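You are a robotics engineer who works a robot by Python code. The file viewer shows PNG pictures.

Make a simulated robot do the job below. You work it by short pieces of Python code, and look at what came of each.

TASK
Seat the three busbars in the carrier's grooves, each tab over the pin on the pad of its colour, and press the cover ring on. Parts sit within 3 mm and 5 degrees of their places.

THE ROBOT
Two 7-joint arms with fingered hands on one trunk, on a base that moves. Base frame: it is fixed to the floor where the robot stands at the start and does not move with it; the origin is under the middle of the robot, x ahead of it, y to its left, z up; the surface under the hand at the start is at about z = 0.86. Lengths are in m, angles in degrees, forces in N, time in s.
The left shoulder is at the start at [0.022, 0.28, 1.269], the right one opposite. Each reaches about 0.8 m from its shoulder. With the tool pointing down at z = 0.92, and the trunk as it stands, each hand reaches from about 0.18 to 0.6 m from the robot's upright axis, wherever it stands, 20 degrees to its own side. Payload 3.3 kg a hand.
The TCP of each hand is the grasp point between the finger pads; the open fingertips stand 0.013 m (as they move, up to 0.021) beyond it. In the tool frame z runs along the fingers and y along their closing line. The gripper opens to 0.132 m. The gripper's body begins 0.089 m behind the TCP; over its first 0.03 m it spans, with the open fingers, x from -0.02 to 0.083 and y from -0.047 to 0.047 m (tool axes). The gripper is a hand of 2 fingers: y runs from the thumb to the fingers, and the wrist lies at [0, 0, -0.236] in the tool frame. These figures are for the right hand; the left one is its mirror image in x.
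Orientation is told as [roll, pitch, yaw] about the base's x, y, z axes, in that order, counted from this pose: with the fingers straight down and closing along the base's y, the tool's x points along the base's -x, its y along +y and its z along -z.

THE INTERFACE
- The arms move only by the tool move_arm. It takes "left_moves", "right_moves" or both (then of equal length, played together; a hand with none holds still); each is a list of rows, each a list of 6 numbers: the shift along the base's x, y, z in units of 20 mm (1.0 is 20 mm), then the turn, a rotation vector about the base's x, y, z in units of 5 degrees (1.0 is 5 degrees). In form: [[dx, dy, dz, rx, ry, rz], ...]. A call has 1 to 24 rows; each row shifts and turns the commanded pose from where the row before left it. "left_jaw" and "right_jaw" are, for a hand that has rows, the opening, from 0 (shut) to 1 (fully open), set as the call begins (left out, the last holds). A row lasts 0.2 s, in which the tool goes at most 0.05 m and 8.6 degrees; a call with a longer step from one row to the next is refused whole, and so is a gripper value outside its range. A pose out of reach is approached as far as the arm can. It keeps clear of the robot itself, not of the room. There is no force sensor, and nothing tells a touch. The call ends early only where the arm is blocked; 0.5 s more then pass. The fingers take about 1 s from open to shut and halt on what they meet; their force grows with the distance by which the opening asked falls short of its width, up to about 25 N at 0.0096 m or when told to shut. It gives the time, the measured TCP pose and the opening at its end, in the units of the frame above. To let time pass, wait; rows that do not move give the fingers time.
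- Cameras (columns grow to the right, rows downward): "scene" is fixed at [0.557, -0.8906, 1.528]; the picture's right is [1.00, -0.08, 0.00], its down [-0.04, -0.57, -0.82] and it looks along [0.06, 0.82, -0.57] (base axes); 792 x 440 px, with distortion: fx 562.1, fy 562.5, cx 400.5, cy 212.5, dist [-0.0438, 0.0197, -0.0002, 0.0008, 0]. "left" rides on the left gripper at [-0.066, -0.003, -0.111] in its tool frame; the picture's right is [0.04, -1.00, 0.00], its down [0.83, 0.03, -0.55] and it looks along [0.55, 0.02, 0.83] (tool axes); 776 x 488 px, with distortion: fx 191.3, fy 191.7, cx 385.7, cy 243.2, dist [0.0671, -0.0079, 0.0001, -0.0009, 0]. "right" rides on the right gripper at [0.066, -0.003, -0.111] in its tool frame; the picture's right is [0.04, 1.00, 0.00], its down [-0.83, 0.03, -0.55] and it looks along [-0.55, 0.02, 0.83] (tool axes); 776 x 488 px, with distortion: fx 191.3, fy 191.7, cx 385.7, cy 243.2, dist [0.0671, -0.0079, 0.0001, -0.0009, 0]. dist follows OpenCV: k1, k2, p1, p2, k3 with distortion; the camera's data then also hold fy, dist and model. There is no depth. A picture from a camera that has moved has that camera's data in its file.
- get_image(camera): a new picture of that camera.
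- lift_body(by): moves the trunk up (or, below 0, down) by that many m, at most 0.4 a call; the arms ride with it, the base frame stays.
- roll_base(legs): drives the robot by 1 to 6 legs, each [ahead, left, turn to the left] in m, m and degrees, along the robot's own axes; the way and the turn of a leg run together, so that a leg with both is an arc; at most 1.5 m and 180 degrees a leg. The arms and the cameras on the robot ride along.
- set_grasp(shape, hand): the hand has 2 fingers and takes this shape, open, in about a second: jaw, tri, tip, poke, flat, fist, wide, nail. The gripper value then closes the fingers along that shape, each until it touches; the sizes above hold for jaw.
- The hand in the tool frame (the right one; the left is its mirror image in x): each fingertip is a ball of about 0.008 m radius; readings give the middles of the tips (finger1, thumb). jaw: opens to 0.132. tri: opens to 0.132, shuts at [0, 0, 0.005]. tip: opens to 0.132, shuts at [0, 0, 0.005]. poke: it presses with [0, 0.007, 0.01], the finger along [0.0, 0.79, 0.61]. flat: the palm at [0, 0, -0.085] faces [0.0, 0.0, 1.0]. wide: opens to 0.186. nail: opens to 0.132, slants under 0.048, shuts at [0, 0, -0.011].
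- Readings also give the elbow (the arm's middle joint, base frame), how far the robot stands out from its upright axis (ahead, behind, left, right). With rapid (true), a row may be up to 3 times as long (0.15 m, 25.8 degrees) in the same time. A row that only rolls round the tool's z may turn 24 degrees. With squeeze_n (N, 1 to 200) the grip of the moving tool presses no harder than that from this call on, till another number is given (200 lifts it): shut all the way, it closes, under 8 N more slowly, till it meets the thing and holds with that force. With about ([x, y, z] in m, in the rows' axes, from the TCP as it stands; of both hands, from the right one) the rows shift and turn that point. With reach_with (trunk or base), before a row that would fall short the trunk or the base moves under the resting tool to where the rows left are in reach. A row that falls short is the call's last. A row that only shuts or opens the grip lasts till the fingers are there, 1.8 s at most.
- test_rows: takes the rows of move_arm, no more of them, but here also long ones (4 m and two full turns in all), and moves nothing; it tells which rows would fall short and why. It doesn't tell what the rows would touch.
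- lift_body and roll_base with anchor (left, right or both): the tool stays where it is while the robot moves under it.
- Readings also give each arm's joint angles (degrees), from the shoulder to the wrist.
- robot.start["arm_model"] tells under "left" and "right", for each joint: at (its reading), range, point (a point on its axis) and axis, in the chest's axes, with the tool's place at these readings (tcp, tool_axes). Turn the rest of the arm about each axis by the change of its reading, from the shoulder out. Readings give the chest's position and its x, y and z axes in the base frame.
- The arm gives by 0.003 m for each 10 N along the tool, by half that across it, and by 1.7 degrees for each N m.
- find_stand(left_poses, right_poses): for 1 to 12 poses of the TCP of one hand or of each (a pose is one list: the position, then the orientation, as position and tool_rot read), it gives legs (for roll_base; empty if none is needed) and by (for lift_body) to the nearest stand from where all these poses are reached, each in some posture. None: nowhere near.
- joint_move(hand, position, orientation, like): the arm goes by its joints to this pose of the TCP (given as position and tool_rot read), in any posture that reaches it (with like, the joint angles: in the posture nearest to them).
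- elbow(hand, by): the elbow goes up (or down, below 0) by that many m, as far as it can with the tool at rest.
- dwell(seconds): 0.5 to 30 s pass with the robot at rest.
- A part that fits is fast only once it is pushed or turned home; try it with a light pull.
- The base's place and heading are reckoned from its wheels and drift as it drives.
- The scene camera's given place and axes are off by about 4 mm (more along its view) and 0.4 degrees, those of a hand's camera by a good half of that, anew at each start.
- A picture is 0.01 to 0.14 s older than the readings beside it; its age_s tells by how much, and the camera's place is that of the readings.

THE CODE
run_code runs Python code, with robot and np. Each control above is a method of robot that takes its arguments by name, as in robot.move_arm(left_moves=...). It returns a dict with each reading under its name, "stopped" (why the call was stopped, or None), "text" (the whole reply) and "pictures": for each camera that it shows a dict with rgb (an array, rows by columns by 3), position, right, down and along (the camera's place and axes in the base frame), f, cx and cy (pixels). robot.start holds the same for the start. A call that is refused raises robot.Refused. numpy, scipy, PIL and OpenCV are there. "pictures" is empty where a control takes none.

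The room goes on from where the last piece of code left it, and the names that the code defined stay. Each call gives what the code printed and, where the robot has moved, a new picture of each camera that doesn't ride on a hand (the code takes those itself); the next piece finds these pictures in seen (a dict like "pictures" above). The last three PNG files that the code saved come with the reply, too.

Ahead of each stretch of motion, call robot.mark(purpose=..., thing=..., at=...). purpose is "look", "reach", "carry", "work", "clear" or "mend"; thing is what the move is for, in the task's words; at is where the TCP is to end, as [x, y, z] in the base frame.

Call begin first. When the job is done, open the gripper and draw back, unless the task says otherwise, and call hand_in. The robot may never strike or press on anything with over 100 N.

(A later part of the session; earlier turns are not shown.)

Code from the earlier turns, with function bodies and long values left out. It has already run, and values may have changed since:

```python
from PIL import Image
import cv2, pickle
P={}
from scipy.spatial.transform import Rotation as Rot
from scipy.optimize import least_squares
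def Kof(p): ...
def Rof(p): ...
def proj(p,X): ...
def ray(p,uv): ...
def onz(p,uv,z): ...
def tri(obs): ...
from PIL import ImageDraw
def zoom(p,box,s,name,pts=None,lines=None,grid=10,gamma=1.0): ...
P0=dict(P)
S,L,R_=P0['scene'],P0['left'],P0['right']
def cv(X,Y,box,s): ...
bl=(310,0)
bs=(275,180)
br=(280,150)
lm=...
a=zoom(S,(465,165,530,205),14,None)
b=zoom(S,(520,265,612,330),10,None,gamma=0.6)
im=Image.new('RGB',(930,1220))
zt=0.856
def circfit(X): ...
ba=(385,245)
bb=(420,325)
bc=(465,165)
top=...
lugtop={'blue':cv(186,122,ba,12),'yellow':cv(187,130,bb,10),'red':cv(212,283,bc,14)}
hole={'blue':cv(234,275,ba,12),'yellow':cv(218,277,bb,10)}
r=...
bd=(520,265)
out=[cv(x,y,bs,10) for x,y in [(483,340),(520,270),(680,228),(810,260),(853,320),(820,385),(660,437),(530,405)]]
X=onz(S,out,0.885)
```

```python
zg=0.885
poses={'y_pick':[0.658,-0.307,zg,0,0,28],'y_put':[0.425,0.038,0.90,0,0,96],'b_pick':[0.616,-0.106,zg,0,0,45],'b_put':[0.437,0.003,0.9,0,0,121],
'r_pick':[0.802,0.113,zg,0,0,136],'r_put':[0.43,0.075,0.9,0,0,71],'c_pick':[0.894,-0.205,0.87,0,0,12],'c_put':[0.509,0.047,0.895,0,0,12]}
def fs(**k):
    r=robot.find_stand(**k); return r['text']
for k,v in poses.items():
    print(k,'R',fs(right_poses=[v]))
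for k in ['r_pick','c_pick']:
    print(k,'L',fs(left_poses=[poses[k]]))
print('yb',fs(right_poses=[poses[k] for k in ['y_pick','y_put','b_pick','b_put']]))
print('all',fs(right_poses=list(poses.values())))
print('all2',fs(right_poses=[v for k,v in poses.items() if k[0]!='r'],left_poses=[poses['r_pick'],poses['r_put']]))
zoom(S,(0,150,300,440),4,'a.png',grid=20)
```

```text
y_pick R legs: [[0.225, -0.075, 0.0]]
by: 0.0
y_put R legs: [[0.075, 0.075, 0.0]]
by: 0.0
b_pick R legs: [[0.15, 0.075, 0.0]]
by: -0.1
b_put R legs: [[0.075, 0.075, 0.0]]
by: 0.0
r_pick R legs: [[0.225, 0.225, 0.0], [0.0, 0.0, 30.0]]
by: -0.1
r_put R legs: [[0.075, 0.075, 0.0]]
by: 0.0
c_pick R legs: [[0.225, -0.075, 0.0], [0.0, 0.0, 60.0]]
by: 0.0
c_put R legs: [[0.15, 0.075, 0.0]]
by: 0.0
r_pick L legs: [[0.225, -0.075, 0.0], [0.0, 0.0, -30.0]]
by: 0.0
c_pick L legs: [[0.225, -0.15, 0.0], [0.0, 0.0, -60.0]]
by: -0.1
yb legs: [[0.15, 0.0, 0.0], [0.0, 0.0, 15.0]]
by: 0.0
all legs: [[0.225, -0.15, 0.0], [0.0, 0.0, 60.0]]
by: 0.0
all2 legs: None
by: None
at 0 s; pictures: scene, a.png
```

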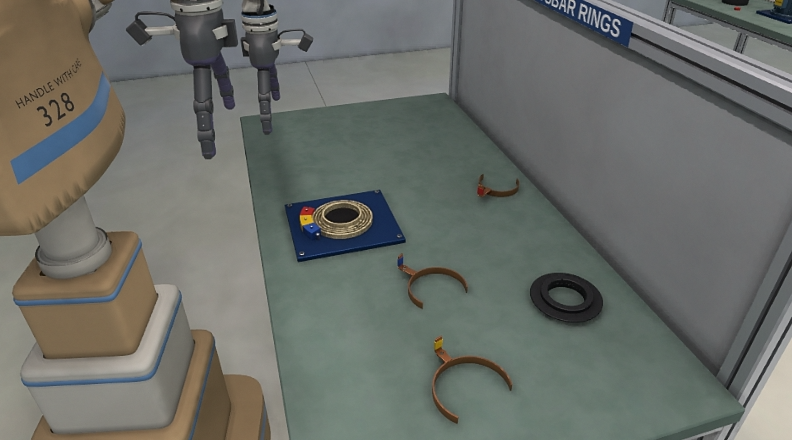

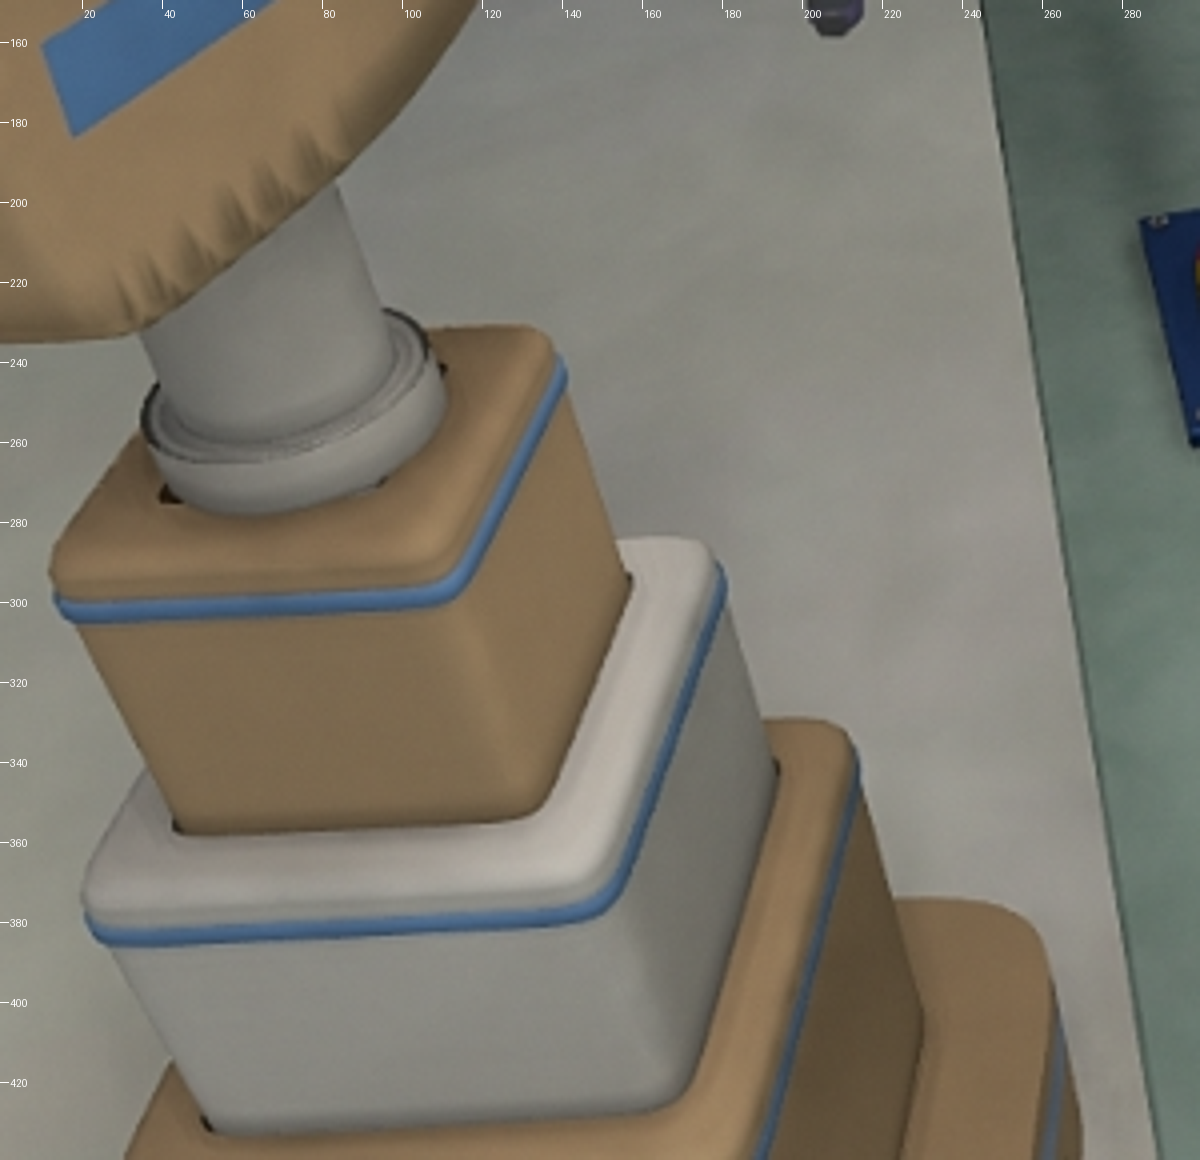

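```python
b0=(0,150)
for nm,pts in {'top':[(55,600),(460,598),(569,368)],'mid':[(85,925),(615,910),(728,572)]}.items():
    q=[cv(*p,b0,4) for p in pts]
    for z in np.arange(0.4,0.95,0.005):
        X=onz(S,q,z)
        if abs(X[1,1]+X[2,1])<0.008: print(nm,round(z,3),X[:,:2].round(3).tolist())
# table legs/edges from right cam
print(onz(R_,[(217.5,189.5),(318,337),(657,308),(775,76)],zt).round(3))
print('legs',onz(R_,[(333,156),(290,164),(520,116),(120,192)],0).round(3))
print('base',onz(R_,[(373,90),(385,99),(470,99),(485,85)],0.25).round(3))
AM=robot.start['arm_model']
def fk(side,q):
    m=AM[side]; Rm=np.eye(3); t=np.zeros(3); pts=[]
    for i in range(7):
        a=np.array(m['axis'][i]); a/=np.linalg.norm(a); p=np.array(m['point'][i])
        pts.append(Rm@p+t)
        Ri=Rot.from_rotvec(a*np.radians(q[i]-m['at'][i])).as_matrix()
        t=t+Rm@(p-Ri@p); Rm=Rm@Ri
    return Rm@np.array(m['tcp'])+t, Rm@np.array(m['tool_axes']).T, np.array(pts)
R0=np.diag([-1.,1,-1])
def Rtool(rpy): return Rot.from_euler('xyz',rpy,degrees=True).as_matrix()@R0
def rpy(Rm): return Rot.from_matrix(Rm@R0.T).as_euler('xyz',degrees=True)
print(fk('right',AM['right']['at'])[1], fk('right',[0]*7))
```

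```text
top 0.805 [[-0.111, -0.078], [0.081, -0.09], [0.08, 0.087]]
mid 0.62 [[-0.151, -0.115], [0.116, -0.123], [0.113, 0.127]]
mid 0.625 [[-0.147, -0.12], [0.118, -0.127], [0.115, 0.121]]
[[ 0.473 -0.559  0.856]
 [ 1.074 -0.421  0.856]
 [ 0.824  0.738  0.856]
 [ 0.246  0.47   0.856]]
legs [[ 0.536 -0.495  0.   ]
 [ 0.598 -0.77   0.   ]
 [ 0.301  0.566  0.   ]
 [ 0.846 -1.873 -0.   ]]
base [[ 0.23  -0.234  0.25 ]
 [ 0.257 -0.182  0.25 ]
 [ 0.246  0.186  0.25 ]
 [ 0.201  0.233  0.25 ]]
[[-9.998e-01  3.000e-04  1.790e-02]
 [ 2.000e-04  1.000e+00 -2.000e-04]
 [-1.790e-02 -2.000e-04 -9.998e-01]] (array([ 0.0181119 , -0.28014863, -0.79539267]), array([[-1.05277514e-04,  9.99992328e-01,  3.93884947e-03],
       [ 9.99960155e-01,  1.05274736e-05, -4.08997337e-04],
       [-4.09375198e-04,  3.93367217e-03, -9.99952403e-01]]), array([[ 0.0151    , -0.2137    ,  0.001     ],
       [ 0.01508303, -0.27979998,  0.00104671],
       [ 0.0154144 , -0.27979073, -0.08634293],
       [ 0.04449147, -0.27987884, -0.29006776],
       [ 0.01694747, -0.28003631, -0.48823878],
       [ 0.01725543, -0.28008236, -0.55905688],
       [ 0.01746139, -0.28012036, -0.61406557]]))
at 0 s; pictures: none, as the robot has not moved
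```

```python
import time
def ik(side,pos,Rm,q0,w=0.002):
    m=AM[side]; lo,hi=np.array(m['range']).T; mid=(lo+hi)/2; hw=(hi-lo)/2
    def f(q):
        p,Rr,_=fk(side,q)
        return np.r_[(p-pos),0.2*Rot.from_matrix(Rr@Rm.T).as_rotvec(),w*((q-mid)/hw)**5]
    s=least_squares(f,np.clip(q0,lo+1,hi-1),bounds=(lo,hi),x_scale=50,max_nfev=40)
    return s.x,np.linalg.norm(s.fun[:6]),np.minimum(s.x-lo,hi-s.x)
def tochest(stand,pose,lift=0):
    Rz=Rot.from_euler('z',stand[2],degrees=True).as_matrix()
    Rc=Rz@Rot.from_euler('y',0.8,degrees=True).as_matrix()
    o=np.array([stand[0],stand[1],0])+Rz@np.array([0.005,0,1.2685+lift])
    return Rc.T@(np.array(pose[:3])-o), Rc.T@Rtool(pose[3:])
t0=time.time()
for stand in [(0.225,-0.15,60),(0.205,-0.12,50),(0.21,-0.14,55),(0.20,-0.08,45)]:
    print(stand,'edge dist',round(0.337-0.978*stand[0]-0.21*stand[1],3))
    for k,v in poses.items():
        p,Rm=tochest(stand,v); q,e,mg=ik('right',p,Rm,np.array([110,25,-100,90,-70,40,40.]))
        print('  ',k,p.round(2),q.round(0),round(e,4),mg.min().round(0),mg.argmin()+1)
print(time.time()-t0)
```

```text
(0.225, -0.15, 60) edge dist 0.148
   y_pick [ 0.08 -0.45 -0.38] [ 33. 110. -85. 142. -42. -24.  54.] 0.0001 2.0 4
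   y_put [ 0.26 -0.08 -0.36] [  99.   -1. -116.  114.  -63.   -3.   76.] 0.0 21.0 5
   b_pick [ 0.23 -0.32 -0.38] [  94.   54. -121.  136.  -68.  -18.   93.] 0.0 8.0 4
   b_put [ 0.24 -0.11 -0.37] [  99.    3. -117.  123.  -63.   -7.   56.] 0.0 21.0 4
   r_pick [ 0.52 -0.37 -0.38] [  87.   13. -134.   26.  -63.   37.  -53.] 0.0001 13.0 3
   r_put [ 0.3  -0.07 -0.36] [  98.   -2. -116.  104.  -63.    2.   93.] 0.0 21.0 5
   c_pick [ 0.29 -0.61 -0.39] [  84.   78. -107.   74.  -67.    5.   46.] 0.0 17.0 5
   c_put [ 0.31 -0.15 -0.37] [  97.   14. -116.  111.  -65.   -3.  143.] 0.0 19.0 5
(0.205, -0.12, 50) edge dist 0.162
   y_pick [ 0.15 -0.47 -0.38] [ 30. 101. -65. 134. -57. -16.  53.] 0.0 10.0 4
   y_put [ 0.26 -0.07 -0.36] [  99.   -3. -115.  112.  -63.   -2.   66.] 0.0 20.0 2
   b_pick [ 0.28 -0.31 -0.38] [  95.   49. -119.  127.  -67.  -13.   79.] 0.0 17.0 5
   b_put [ 0.24 -0.1  -0.37] [  99.    1. -117.  121.  -63.   -6.   45.] 0.0 21.0 5
   r_pick [ 0.56 -0.31 -0.38] [  86.    4. -147.   21.  -50.   47.  -46.] 0.0161 0.0 3
   r_put [ 0.29 -0.05 -0.36] [  98.   -5. -115.  101.  -64.    2.   84.] 0.0 18.0 2
   c_pick [ 0.38 -0.58 -0.39] [  86.   57. -114.   51.  -66.   15.   36.] 0.0 18.0 5
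   c_put [ 0.32 -0.13 -0.37] [  97.   10. -116.  106.  -64.   -1.  132.] 0.0 20.0 5
(0.21, -0.14, 55) edge dist 0.161
   y_pick [ 0.12 -0.46 -0.38] [ 38. 104. -78. 138. -53. -19.  55.] 0.0 6.0 4
   y_put [ 0.27 -0.07 -0.36] [  99.   -1. -116.  112.  -63.   -2.   70.] 0.0 21.0 5
   b_pick [ 0.26 -0.31 -0.38] [  95.   51. -120.  130.  -68.  -14.   85.] 0.0 14.0 4
   b_put [ 0.25 -0.1  -0.37] [  99.    3. -117.  121.  -63.   -6.   49.] 0.0 21.0 5
   r_pick [ 0.55 -0.34 -0.38] [  86.    7. -147.   22.  -52.   48.  -45.] 0.0088 0.0 3
   r_put [ 0.3  -0.06 -0.36] [  98.   -3. -115.  101.  -63.    2.   87.] 0.0 20.0 2
   c_pick [ 0.34 -0.6  -0.39] [  86.   66. -111.   62.  -67.   10.   41.] 0.0 17.0 5
   c_put [ 0.32 -0.14 -0.37] [  97.   12. -116.  107.  -64.   -1.  136.] 0.0 20.0 5
(0.2, -0.08, 45) edge dist 0.158
   y_pick [ 0.16 -0.48 -0.38] [ 30. 100. -63. 129. -58. -12.  44.] 0.0 15.0 4
   y_put [ 0.24 -0.08 -0.37] [  99.   -3. -116.  117.  -63.   -4.   66.] 0.0 20.0 2
   b_pick [ 0.28 -0.31 -0.38] [  95.   50. -119.  126.  -67.  -12.   73.] 0.0 17.0 5
   b_put [ 0.23 -0.11 -0.37] [  99.    2. -117.  126.  -63.   -8.   44.] 0.0 18.0 4
   r_pick [ 0.56 -0.29 -0.38] [  86.    2. -147.   22.  -50.   47.  -49.] 0.0157 0.0 3
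   r_put [ 0.27 -0.05 -0.36] [  98.   -5. -115.  107.  -64.    0.   84.] 0.0 18.0 2
   c_pick [ 0.4  -0.58 -0.39] [  85.   49. -116.   38.  -67.   21.   28.] 0.0 17.0 5
   c_put [ 0.31 -0.13 -0.37] [  97.   10. -117.  110.  -64.   -2.  131.] 0.0 20.0 5
6.2968223094940186
at 0 s; pictures: none, as the robot has not moved
```

```python
robot.mark(purpose='reach',thing='yellow busbar',at=[0.658,-0.307,0.888])
st=robot.roll_base(legs=[[0.185,-0.06,20]])
print(st['text'])
SH=[]  # all shots
def shot(cam,tag,n=4):
    rs=[robot.get_image(camera=cam)['pictures'][cam] for i in range(n)]
    p=dict(rs[-1]); p['f32']=np.mean([r['rgb'].astype(np.float32) for r in rs],0); p['rgb']=np.clip(p['f32']+.5,0,255).astype(np.uint8)
    p['cam']=cam;p['tag']=tag
    if cam!='scene':
        p['tcp']=np.array(st[cam+'_position']);p['rot']=np.array(st[cam+'_tool_rot']);p['tips']=np.array(st[cam+'_fingertips']);p['w']=st[cam+'_gripper_width']
    SH.append(p); return p
A_r=shot('right','A');A_l=shot('left','A');A_s=shot('scene','A')
print({k:v for k,v in A_r.items() if k not in('rgb','f32')})
zoom(A_r,(0,0,776,488),2,'r.png',grid=50);zoom(A_l,(0,0,776,488),2,'l.png',grid=50)
```

```text
clock: 2.4
left_position: [0.528, 0.2051, 1.0953]
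left_tool_rot: [0.2, 0.2, 19.8]
left_gripper_width: 0.132
left_shape: jaw
left_fingertips: [[0.0001, 0.0734, 0.0048], [0.0006, -0.0747, 0.0048]]
left_joint angles: [118.7, 5.4, -102.1, 84.6, -83.7, 28.7, -102.3]
left_elbow: [0.3587, 0.3312, 1.4026]
right_position: [0.597, -0.0655, 1.1988]
right_tool_rot: [0.0, 0.2, 19.8]
right_gripper_width: 0.1319
right_shape: jaw
right_fingertips: [[0.0005, 0.0742, 0.005], [0.0, -0.0733, 0.005]]
right_joint angles: [140.0, 15.1, -111.1, 91.8, -83.7, 46.9, 70.2]
right_elbow: [0.5054, -0.2635, 1.482]
trunk travel left (down, up): [-0.55, 0.211]
robot x, y, heading: [0.191, -0.027, 19.8]
stands out: [0.489, 0.306, 0.343, 0.398]
chest position: [0.1964, -0.0253, 1.2677]
chest axes: [[0.9407, 0.3388, -0.0148], [-0.3388, 0.9409, 0.0004], [0.0141, 0.0046, 0.9999]]
{'position': array([ 0.5371, -0.0895,  1.3117]), 'right': array([-3.775e-01,  9.260e-01, -8.000e-04]), 'down': array([0.7725, 0.3155, 0.5511]), 'along': array([ 0.5106,  0.2074, -0.8344]), 'f': 191.3, 'cx': 385.7, 'cy': 243.2, 'fy': 191.7, 'dist': array([ 0.0671, -0.0079,  0.0001, -0.0009,  0.    ]), 'model': 'radial', 'age_s': 0.025, 'cam': 'right', 'tag': 'A', 'tcp': array([ 0.597 , -0.0655,  1.1988]), 'rot': array([ 0. ,  0.2, 19.8]), 'tips': array([[ 0.0005,  0.0742,  0.005 ],
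       [ 0.    , -0.0733,  0.005 ]]), 'w': 0.1319}
at 2 s; pictures: scene, r.png, l.png
```

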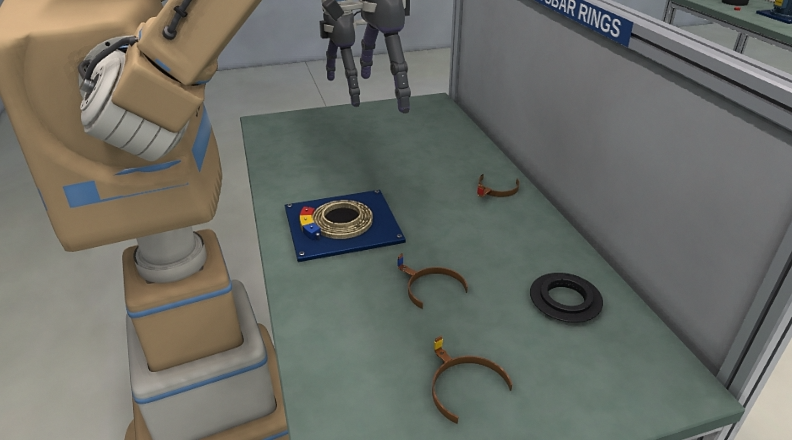

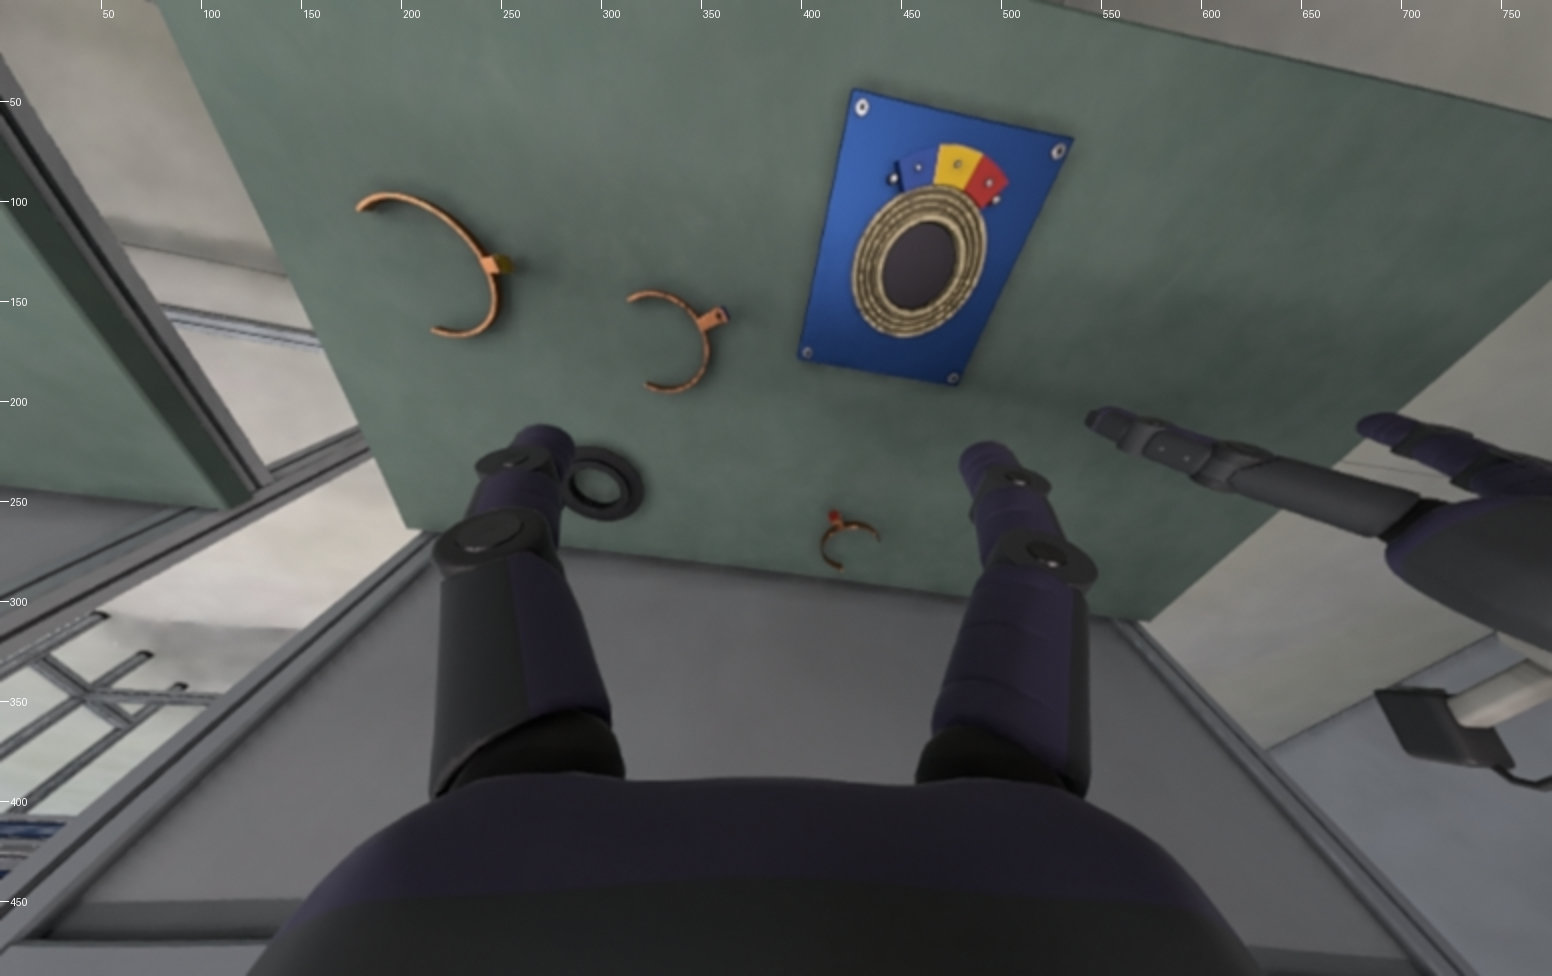

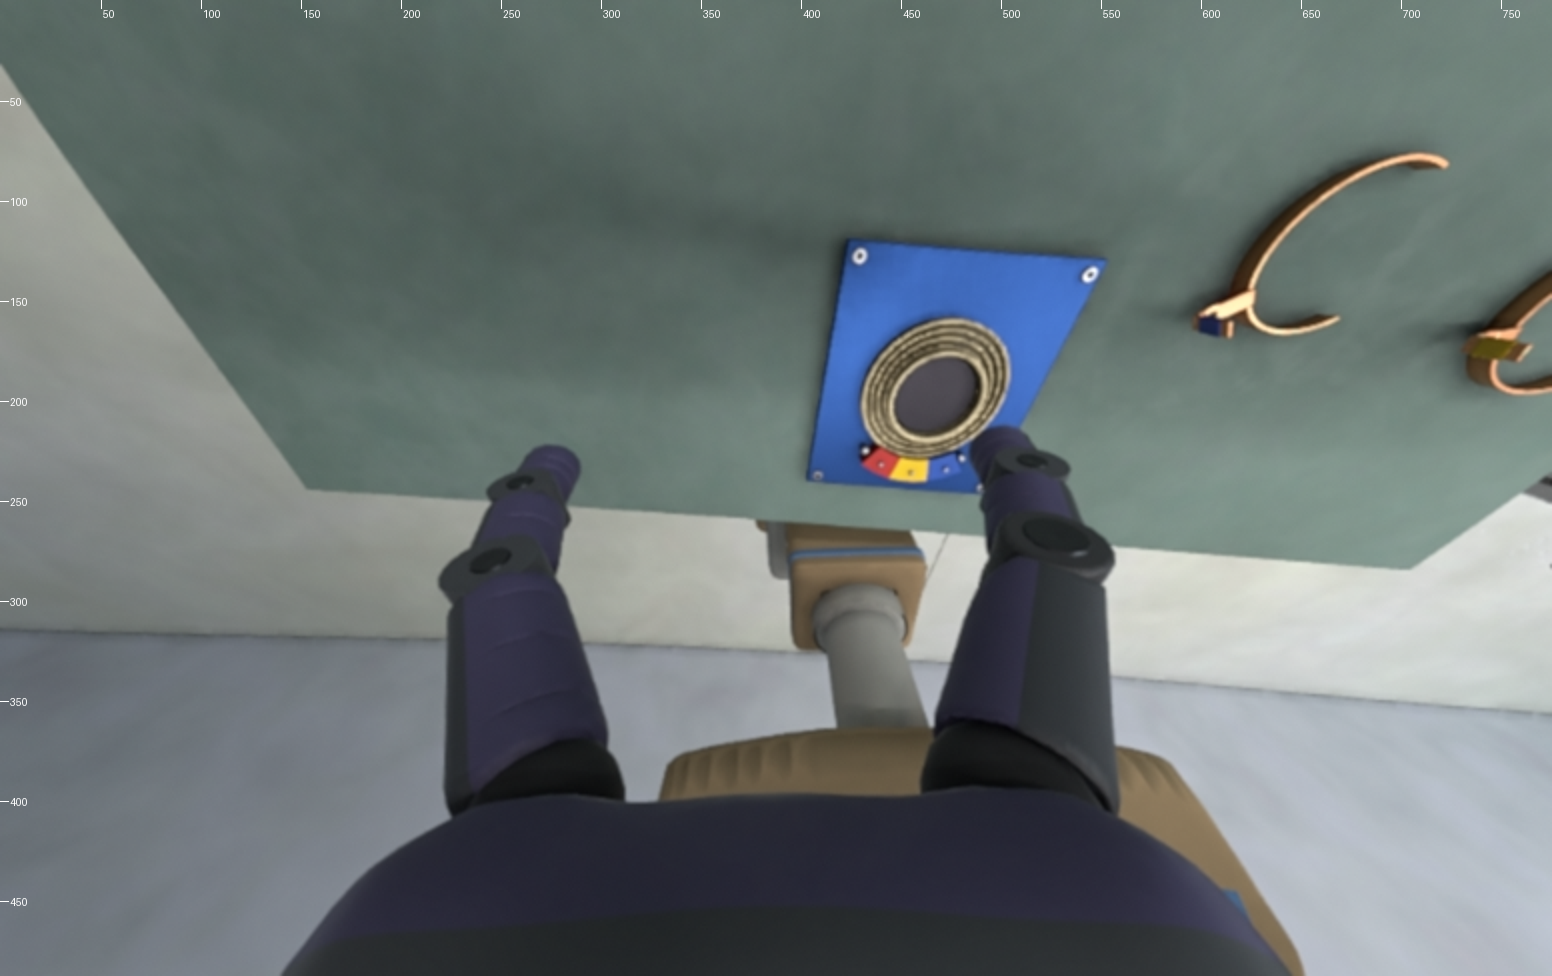

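```python
zoom(A_r,(390,35,545,200),7,'a.png')
zoom(A_l,(395,110,560,255),7,'b.png')
zoom(A_r,(170,85,375,205),7,'c.png')
```

```text
at 2 s; pictures: a.png, b.png, c.png
```

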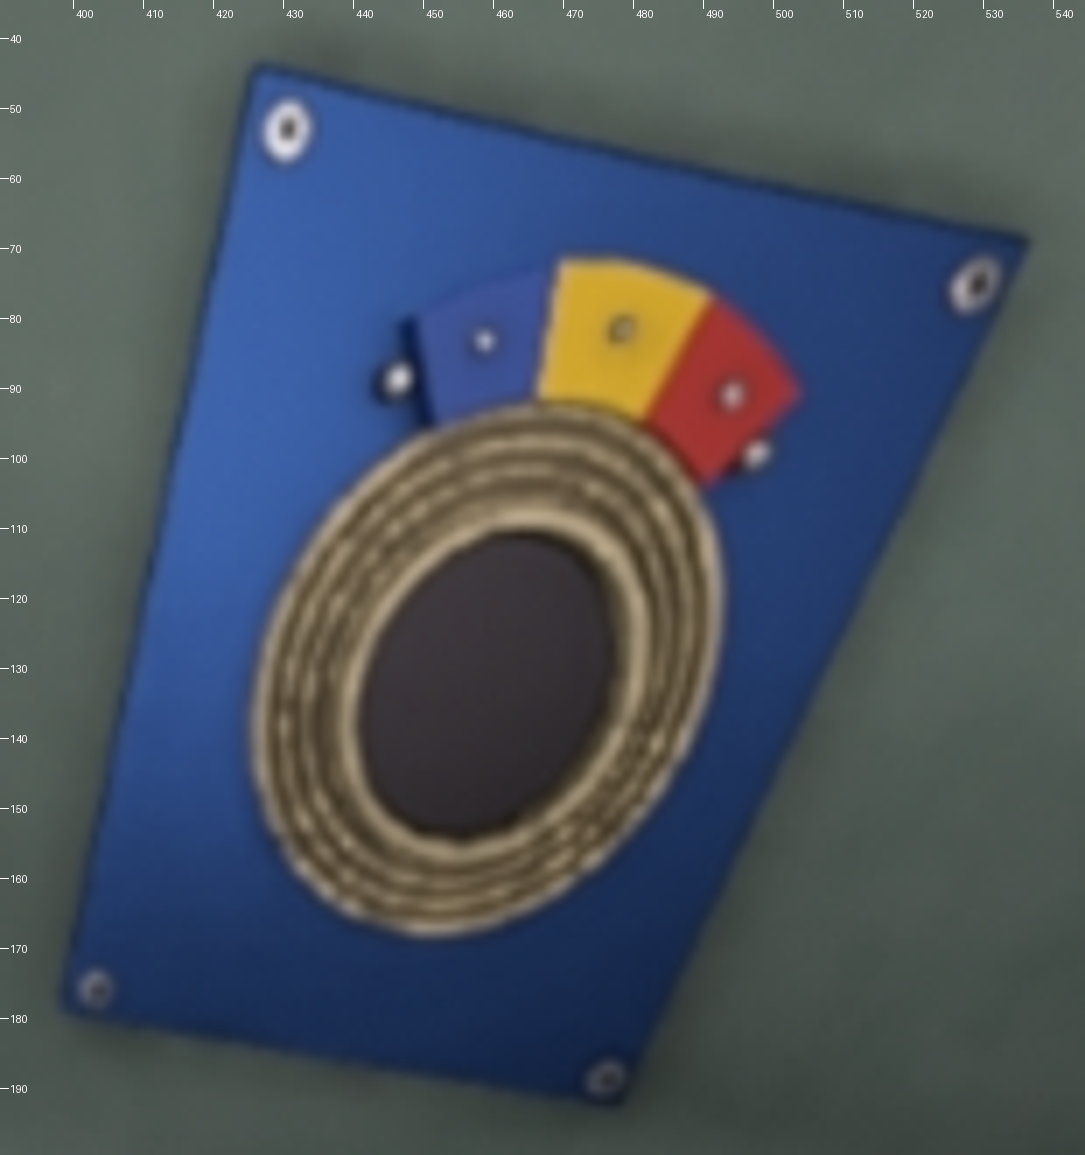

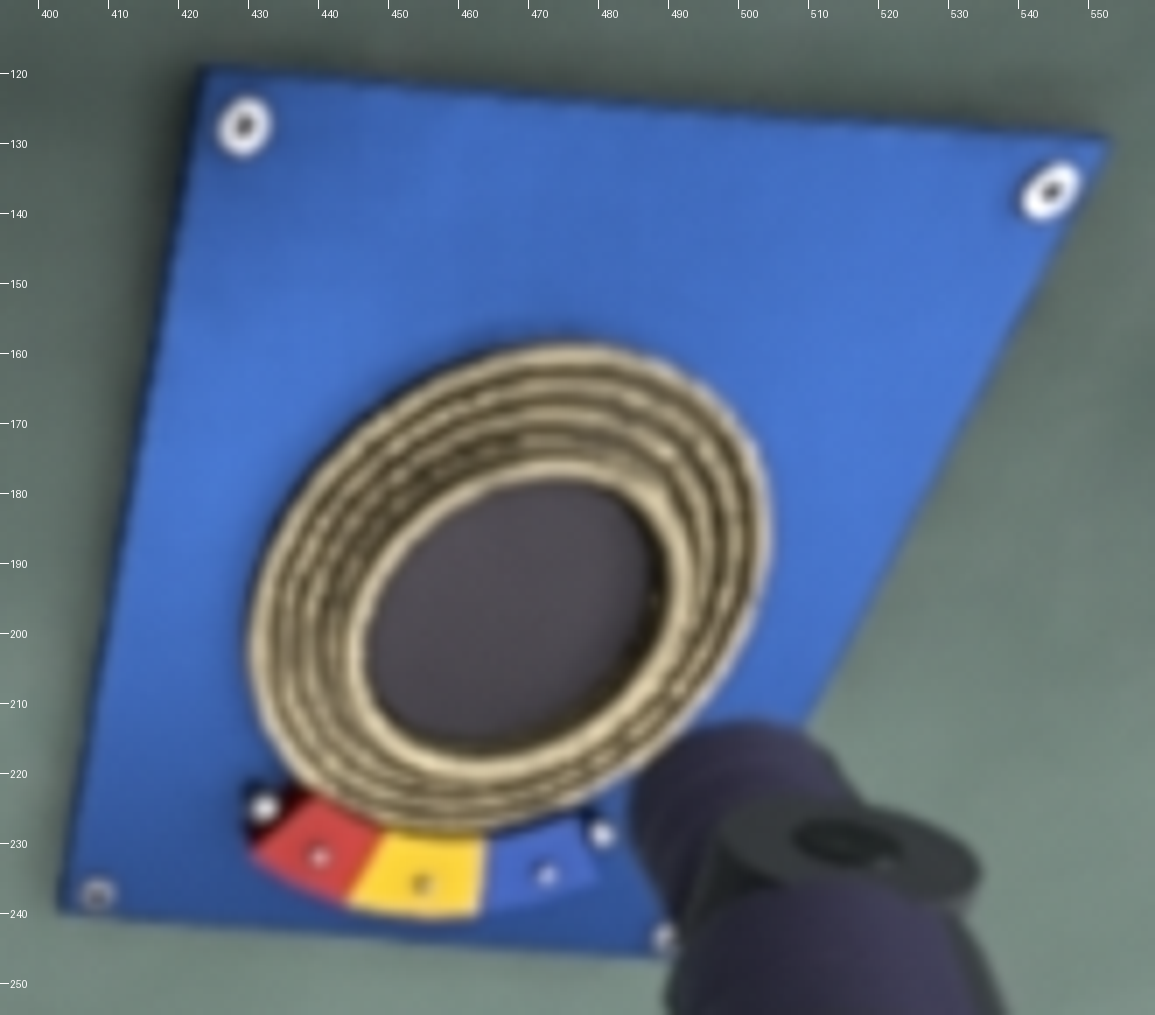

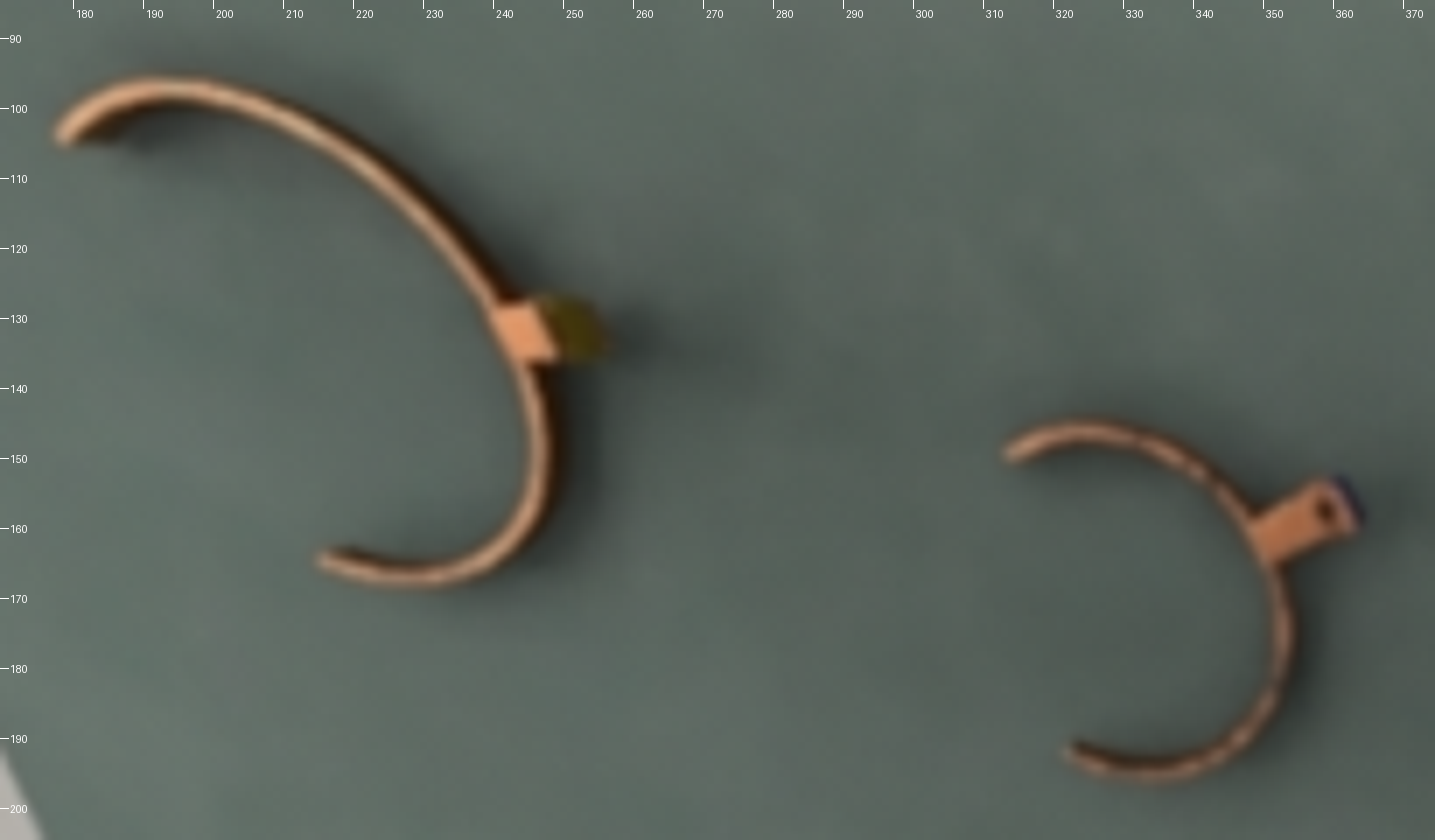

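```python
S.update(cam='scene',tag='0');L.update(cam='left',tag='0');R_.update(cam='right',tag='0')
S['stand']='S';L['stand']='0';R_['stand']='0';A_r['stand']='A';A_l['stand']='A'
OBS={k:list(v) for k,v in lm.items() if not k.startswith('c_')}
def add(p,box,s,d):
    for k,q in d.items(): OBS.setdefault(k,[]).append((p,cv(q[0],q[1],box,s)))
add(S,bs,10,{'bolt_fl':(1018,115)})
add(A_r,(390,35),7,{'bolt_nr':(288,128),'bolt_nl':(977,284),'bolt_fr':(97,989),'bolt_fl':(607,1079),'pin_b':(485,341),'pin_y':(623,328),'pin_r':(733,395),'post_b':(398,378),'pad_yb':(558,260),'pad_ry':(712,293),'pad_bo':(416,317),'pad_ro':(804,391),'post_r':(756,453)})
add(A_l,(395,110),7,{'bolt_fl':(245,125),'bolt_fr':(1051,191),'bolt_nl':(97,895),'pin_r':(320,857),'pin_y':(422,884),'pin_b':(547,875),'post_b':(602,833),'post_r':(264,807),'pad_ry':(346,905),'pad_yb':(481,915),'pad_bo':(601,882),'pad_ro':(248,852)})
add(L,bl,6,{'pad_ro':(508,796),'post_r':(506,736)})
add(A_r,(170,85),7,{'y_e1':(60,140),'y_e2':(320,560),'b_e1':(1006,455),'b_e2':(1064,752),'b_hole':(1326,511)})
add(S,bb,10,{'y_e1':(383,922),'y_e2':(915,598)});add(S,ba,12,{'b_e1':(452,695),'b_e2':(983,505),'b_hole':(234,275)})
add(R_,br,6,{'y_e1':(97,672),'y_e2':(224,803),'b_e1':(562,651),'b_e2':(624,773)})
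add(A_l,(0,0),2,{'b_e1':(1338,318),'b_e2':(1447,164)})
def corr(p,he=None,base=None,own=None):
    q=dict(p); Rm=Rof(p); o=np.array(p['position'],float)
    for d in (he,own):
        if d is not None:
            o=o+Rm.T@d[:3]; Rm=Rot.from_rotvec(d[3:]).as_matrix().T@Rm
    if base is not None:
        Rz=Rot.from_euler('z',base[2]).as_matrix(); c=np.array([0.19,-0.03,0])
        o=Rz@(o-c)+c+np.r_[base[:2],0]; Rm=Rm@Rz.T
    q['position']=o;q['right'],q['down'],q['along']=Rm; return q
def BA(verbose=True):
    names=list(OBS); shots=[]
    for v in OBS.values():
        for p,_ in v:
            if not any(p is s for s in shots): shots.append(p)
    X0=np.array([tri(OBS[k])[0] for k in names])
    stands=sorted({p['stand'] for p in shots}-{'A','S'})
    def unpack(x):
        he={'scene':x[0:6],'left':x[6:12],'right':x[12:18]}; i=18
        bs_={s:x[i+3*j:i+3*j+3] for j,s in enumerate(stands)}; i+=3*len(stands)
        own=x[i:i+6*len(shots)].reshape(-1,6); i+=6*len(shots)
        return he,bs_,own,x[i:].reshape(-1,3)
    per=[[(j,uv) for j,k in enumerate(names) for p,uv in OBS[k] if p is s] for s in shots]
    def f(x,det=False):
        he,bs_,own,X=unpack(x); r=[];E=[]
        for s,o,pp in zip(shots,own,per):
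            q=corr(s,he[s['cam']],bs_.get(s['stand']),o)
            e=proj(q,X[[j for j,_ in pp]])-np.array([u for _,u in pp]); r.append(e.ravel()/0.35);E.append(e)
            r.append(o/np.r_[[.0004]*3,[np.radians(.08)]*3])
        if det: return E
        r.append(he['scene']/np.r_[.006,.006,.008,[np.radians(.5)]*3])
        for c in('left','right'): r.append(he[c]/np.r_[[.0025]*3,[np.radians(.25)]*3])
        for s in stands: r.append(bs_[s]/np.r_[.005,.005,np.radians(.5)])
        bz=X[[names.index(k) for k in names if k.startswith('bolt')],2]; r.append((bz-bz.mean())/0.0002)
        bz=X[[names.index(k) for k in names if k.startswith('pad')],2]; r.append((bz-bz.mean())/0.0002)
        bz=X[[names.index(k) for k in names if k.startswith('pin')],2]; r.append((bz-bz.mean())/0.0002)
        return np.concatenate(r)
    x0=np.r_[np.zeros(18+3*len(stands)+6*len(shots)),X0.ravel()]
    s=least_squares(f,x0,x_scale=0.001,loss='soft_l1',f_scale=2)
    he,bs_,own,X=unpack(s.x)
    if verbose:
        for c in he: print(c,(he[c][:3]*1000).round(1),np.degrees(he[c][3:]).round(2))
        for k in bs_: print(k,(bs_[k][:2]*1000).round(1),np.degrees(bs_[k][2]).round(2))
        for sh,e,o in zip(shots,f(s.x,True),own): print(sh['cam'],sh['tag'],'rms',np.sqrt((e**2).mean()).round(2),'max',np.abs(e).max().round(2),(o[:3]*1000).round(1),np.degrees(o[3:]).round(2))
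        for k,x in zip(names,X): print(k,x.round(4))
    for sh,o in zip(shots,own): sh['own']=o
    return he,bs_,dict(zip(names,X))
HE,BS,LM=BA()
def C(p): return corr(p,HE[p['cam']],BS.get(p.get('stand')),p.get('own'))
```

```text
scene [ 1.5 -0.4  0.6] [0.32 0.35 0.17]
left [-0.2  0.4  0.1] [-0.1   0.06  0.02]
right [-0.3 -0.   0.2] [-0.44  0.14  0.08]
0 [-0.8 -0.4] -0.22
left 0 rms 0.13 max 0.27 [-0.1 -0.   0.1] [-0.   -0.02 -0.  ]
scene 0 rms 0.16 max 0.4 [ 0. -0.  0.] [0.01 0.01 0.  ]
right 0 rms 0.18 max 0.45 [-0.1  0.1 -0.2] [-0.05 -0.03 -0.01]
right A rms 0.15 max 0.53 [ 0.1 -0.1  0.2] [0.01 0.04 0.02]
left A rms 0.17 max 0.4 [ 0.   0.  -0.1] [-0.01  0.02  0.  ]
bolt_nl [0.4058 0.1184 0.8706]
bolt_nr [ 0.4419 -0.0491  0.8706]
bolt_fr [ 0.6286 -0.0087  0.8706]
pin_r [0.4458 0.0712 0.8891]
pin_y [0.4455 0.0395 0.889 ]
pin_b [0.4589 0.0102 0.8891]
post_b [ 0.4706 -0.0032  0.8799]
pad_ry [0.4326 0.0556 0.8861]
pad_yb [0.4407 0.019  0.8861]
pad_bo [ 0.46   -0.0067  0.8861]
bolt_fl [0.5926 0.1585 0.8706]
pad_ro [0.439  0.0881 0.8861]
post_r [0.4506 0.088  0.8796]
y_e1 [ 0.6756 -0.427   0.8706]
y_e2 [ 0.7612 -0.3797  0.8708]
b_e1 [ 0.6526 -0.2012  0.8715]
b_e2 [ 0.734  -0.1685  0.8714]
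b_hole [ 0.63   -0.111   0.8742]
at 2 s; pictures: none, as the robot has not moved
```

```python
from scipy.ndimage import map_coordinates, gaussian_filter
def img(p): return p['f32'] if 'f32' in p else p['rgb'].astype(np.float32)
def samp(ch,uv): return map_coordinates(ch,[uv[...,1],uv[...,0]],order=3,mode='nearest')
def ridge(p,ch,curve,ts,half=2.0,minc=8):
    """curve(t)->3D pts; returns (t, uv, normal) of the ridge peaks"""
    uv=proj(p,curve(ts)); tg=proj(p,curve(ts+1e-3))-uv; tg/=np.linalg.norm(tg,axis=1)[:,None]
    nr=np.c_[-tg[:,1],tg[:,0]]; s=np.arange(-half,half+1e-6,0.05)
    v=sum(samp(ch,uv[:,None,:]+s[None,:,None]*nr[:,None,:]+a*tg[:,None,:]) for a in(-.7,0,.7))/3
    k=v.argmax(1); ok=(k>2)&(k<len(s)-3)&(v.max(1)-v.min(1)>minc)
    return ts[ok],(uv+s[k][:,None]*nr)[ok],nr[ok]
def arc(c,R,z): return lambda t: np.c_[c[0]+R*np.cos(t),c[1]+R*np.sin(t),np.full(len(t),z)]
def fitbar(views,c,R,z,ang,its=(3,2,1.5)):
    x=np.r_[c,R,z]
    for half in its:
        D=[]
        for p in views:
            ts=np.radians(ang+np.r_[np.arange(-114,-14,3),np.arange(15,115,3)])
            D.append((p,)+ridge(p,img(p)[...,0],arc(x[:2],x[2],x[3]),ts,half))
        f=lambda x: np.concatenate([((proj(p,arc(x[:2],x[2],x[3])(t))-u)*n).sum(1) for p,t,u,n in D])
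        s=least_squares(f,x,loss='soft_l1',f_scale=.3,x_scale=.001); x=s.x
    return x,np.sqrt(np.mean(s.fun**2)),len(s.fun)
Sc=C(S)
for k in top:
    X=onz(Sc,top[k],0.872); c,r,e=circfit(X); print(k,c.round(4),round(r,4))
    for hz in (0.893,0.897,0.90):
        h=onz(Sc,lugtop[k],hz)[0]; print('  lug',h.round(4),np.linalg.norm(h[:2]-c).round(4),np.degrees(np.arctan2(*(h[:2]-c)[::-1])).round(1))
    if k!='red':
        x,rms,n=fitbar([Sc,C(A_r)]+([C(A_l)] if k=='blue' else []),c,r,0.872,{'yellow':118,'blue':135}[k]); print('  fit',x.round(4),rms,n)
        e=[np.degrees(np.arctan2(*(LM[k[0]+s][:2]-x[:2])[::-1])) for s in('_e1','_e2')]; print('  ends',e,np.mean(e)+180)
print(tri([(Sc,lugtop['yellow']),(C(A_r),cv(543,330,(170,85),7))]))
print(tri([(Sc,lugtop['blue']),(C(A_l),np.array([614.5,164.5]))]))
```

```text
blue [ 0.6837 -0.1623] 0.0502
  lug [ 0.624  -0.0972  0.893 ] 0.0883 132.5
  lug [ 0.6236 -0.1022  0.897 ] 0.085 135.0
  lug [ 0.6233 -0.106   0.9   ] 0.0826 137.0
  fit [ 0.6833 -0.1609  0.0502  0.8729] 0.23616082304621538 188
  ends [np.float64(-127.31018566696045), np.float64(-8.530159386635518)] 112.07982747320202
yellow [ 0.7039 -0.3797] 0.0563
  lug [ 0.6652 -0.3019  0.893 ] 0.0869 116.4
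  lug [ 0.6645 -0.3056  0.897 ] 0.0839 118.0
  lug [ 0.664  -0.3084  0.9   ] 0.0817 119.2
  fit [ 0.7047 -0.3787  0.0565  0.8716] 0.26517859716093994 136
  ends [np.float64(-121.07629113923572), np.float64(-0.9681836455348265)] 118.97776260761472
red [0.8705 0.1782] 0.0444
  lug [0.8154 0.1296 0.893 ] 0.0735 -138.6
  lug [0.8138 0.1231 0.897 ] 0.079 -135.8
  lug [0.8126 0.1183 0.9   ] 0.0833 -134.0
(array([ 0.66398467, -0.30674219,  0.898131  ]), [array([-0.2,  0.1]), array([-0. ,  0.2])])
(array([ 0.62294698, -0.1057491 ,  0.89977466]), [array([-0.2,  0. ]), array([ 0.3, -0.2])])
at 2 s; pictures: none, as the robot has not moved
```

```python
from scipy.interpolate import CubicSpline
def cur(): return np.array(st['right_position']),Rtool(st['right_tool_rot'])
def mkrows(p0,Ra,p1,Rb,via=None,n=None,vmax=0.04,wmax=7.,rspan=(0,1)):
    pts=np.array([p0]+(list(via) if via is not None else [])+[p1],float)
    d=np.r_[0,np.cumsum(np.linalg.norm(np.diff(pts,axis=0),axis=1))]
    if len(pts)>2:
        from scipy.interpolate import PchipInterpolator
        sp=PchipInterpolator(d/d[-1],pts); uu=np.linspace(0,1,400); pp=sp(uu)
    else: uu=np.linspace(0,1,400); pp=pts[0]+uu[:,None]*(pts[1]-pts[0])
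    s=np.r_[0,np.cumsum(np.linalg.norm(np.diff(pp,axis=0),axis=1))]+uu*1e-9; Lh=s[-1]
    rv=Rot.from_matrix(Rb@Ra.T).as_rotvec()
    for N in ([n] if n else range(1,25)):
        t=np.linspace(0,1,N+1); a=0.3
        u=np.where(t<a,t*t/(2*a*(1-a)),np.where(t>1-a,1-(1-t)**2/(2*a*(1-a)),(t-a/2)/(1-a)))
        Pp=np.c_[[np.interp(u*Lh,s,pp[:,i]) for i in range(3)]].T
        w=np.clip((u-rspan[0])/(rspan[1]-rspan[0]),0,1)
        dp=np.diff(Pp,axis=0); dr=np.diff(w)[:,None]*np.degrees(rv)
        if np.linalg.norm(dp,axis=1).max()<=vmax and np.linalg.norm(dr,axis=1).max()<=wmax: break
    return np.c_[dp/0.02,dr/5].tolist()
CMD=None
def go(p1,rot,via=None,jaw=None,n=None,test=False,frm=None,pad=0,kw={},**k):
    global st,CMD
    p0,Ra=frm if frm is not None else (CMD if CMD is not None else cur())
    Rb=Rtool(rot) if np.ndim(rot)==1 else rot
    rows=mkrows(p0,Ra,np.array(p1,float),Rb,via,n,**k)+[[0]*6]*pad
    if test:
        print(len(rows),robot.test_rows(right_moves=rows)['text']); return
    a=dict(right_moves=rows,**kw)
    if jaw is not None: a['right_jaw']=jaw
    st=robot.move_arm(**a); CMD=(np.array(p1,float),Rb)
    if st['stopped']: CMD=None
    rep(p1,Rb)
def rep(p1=None,Rb=None):
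    print('t',st['clock'],'stopped',st['stopped'],'pos',st['right_position'],'rot',st['right_tool_rot'],'w',st['right_gripper_width'],'tips',st['right_fingertips'],'q',st['right_joint angles'],'base',st['robot x, y, heading'],'chest',st['chest position'])
    if p1 is not None: print('   err mm',((np.array(st['right_position'])-p1)*1000).round(1),'deg',np.degrees(Rot.from_matrix(Rtool(st['right_tool_rot'])@Rb.T).as_rotvec()).round(2))
STAND='A'
def look(tag,cam='right'):
    p=shot(cam,tag); p['stand']=STAND if cam!='scene' else 'S'; return p
go([0.6645,-0.3061,0.945],[0,0,29],test=True)
robot.mark(purpose='reach',thing='yellow busbar',at=[0.6645,-0.3061,0.892])
go([0.6645,-0.3061,0.945],[0,0,29],jaw=0.22)
Y1=look('Y1'); zoom(Y1,(0,0,776,488),2,'r.png',grid=50)
```

```text
13 every row is in reach
right fingertips at the last pose, as now bent (base frame): [[0.627, -0.241, 0.942], [0.699, -0.371, 0.942]]
t 5.5 stopped None pos [0.6643, -0.3073, 0.9452] rot [0.1, -0.2, 28.9] w 0.028 tips [[-0.0001, 0.0216, 0.005], [-0.0004, -0.0223, 0.005]] q [116.4, 58.5, -131.7, 106.0, -67.7, 7.2, 34.9] base [0.1907, -0.027, 19.8] chest [0.1954, -0.0262, 1.2664]
   err mm [-0.2 -1.2  0.2] deg [ 0.18 -0.13 -0.1 ]
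at 6 s; pictures: scene, r.png
```

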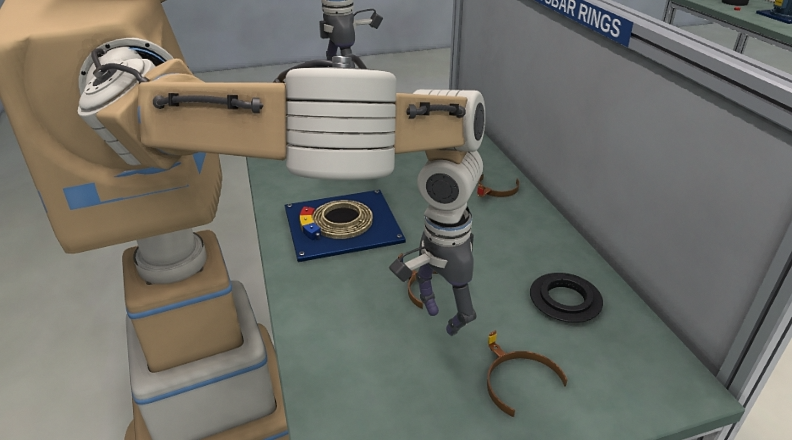

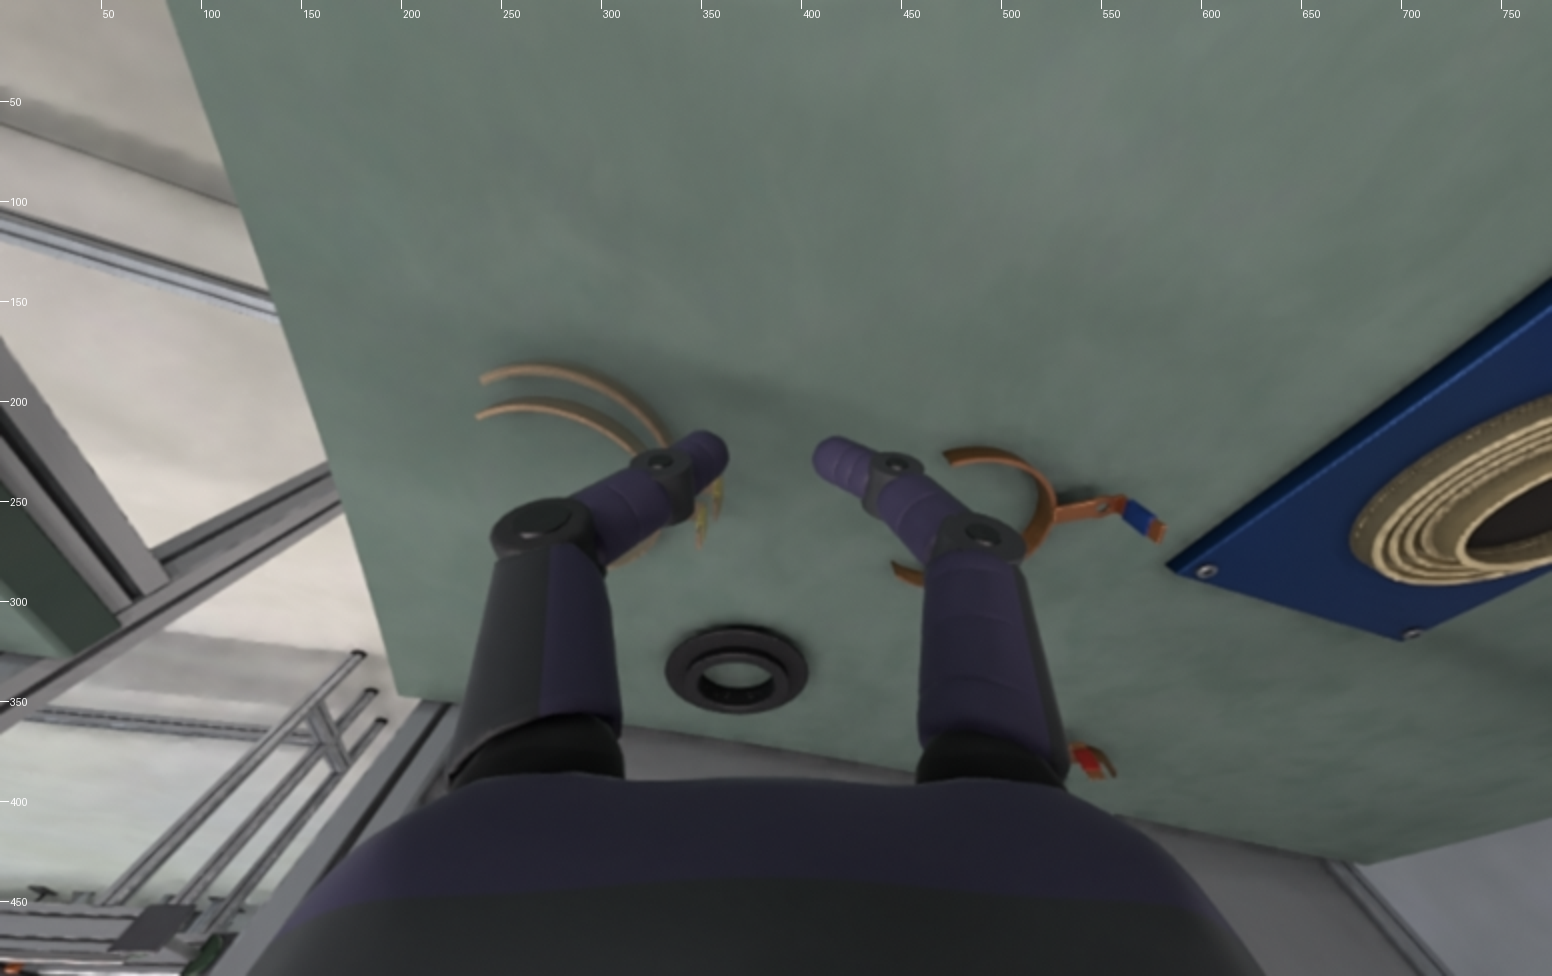

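```python
SH.pop()
fr=[]
for i in range(3):
    r=robot.get_image(camera='scene'); fr.append(r['pictures']['scene']); print(r['text'][:200], r['taken'])
    time.sleep(0.3)
print([np.abs(fr[i]['rgb'].astype(int)-fr[i+1]['rgb']).max() for i in range(2)])
print(np.abs(seen['scene']['rgb'].astype(int)-fr[-1]['rgb']).max())
Y1=look('Y1'); zoom(Y1,(200,120,620,400),3.5,'r.png',grid=20)
S1=look('Y1','scene'); zoom(S1,(380,230,620,440),5,'s.png')
```

```text
taken 
taken 
taken 
[np.int64(6), np.int64(5)]
6
at 6 s; pictures: r.png, s.png
```

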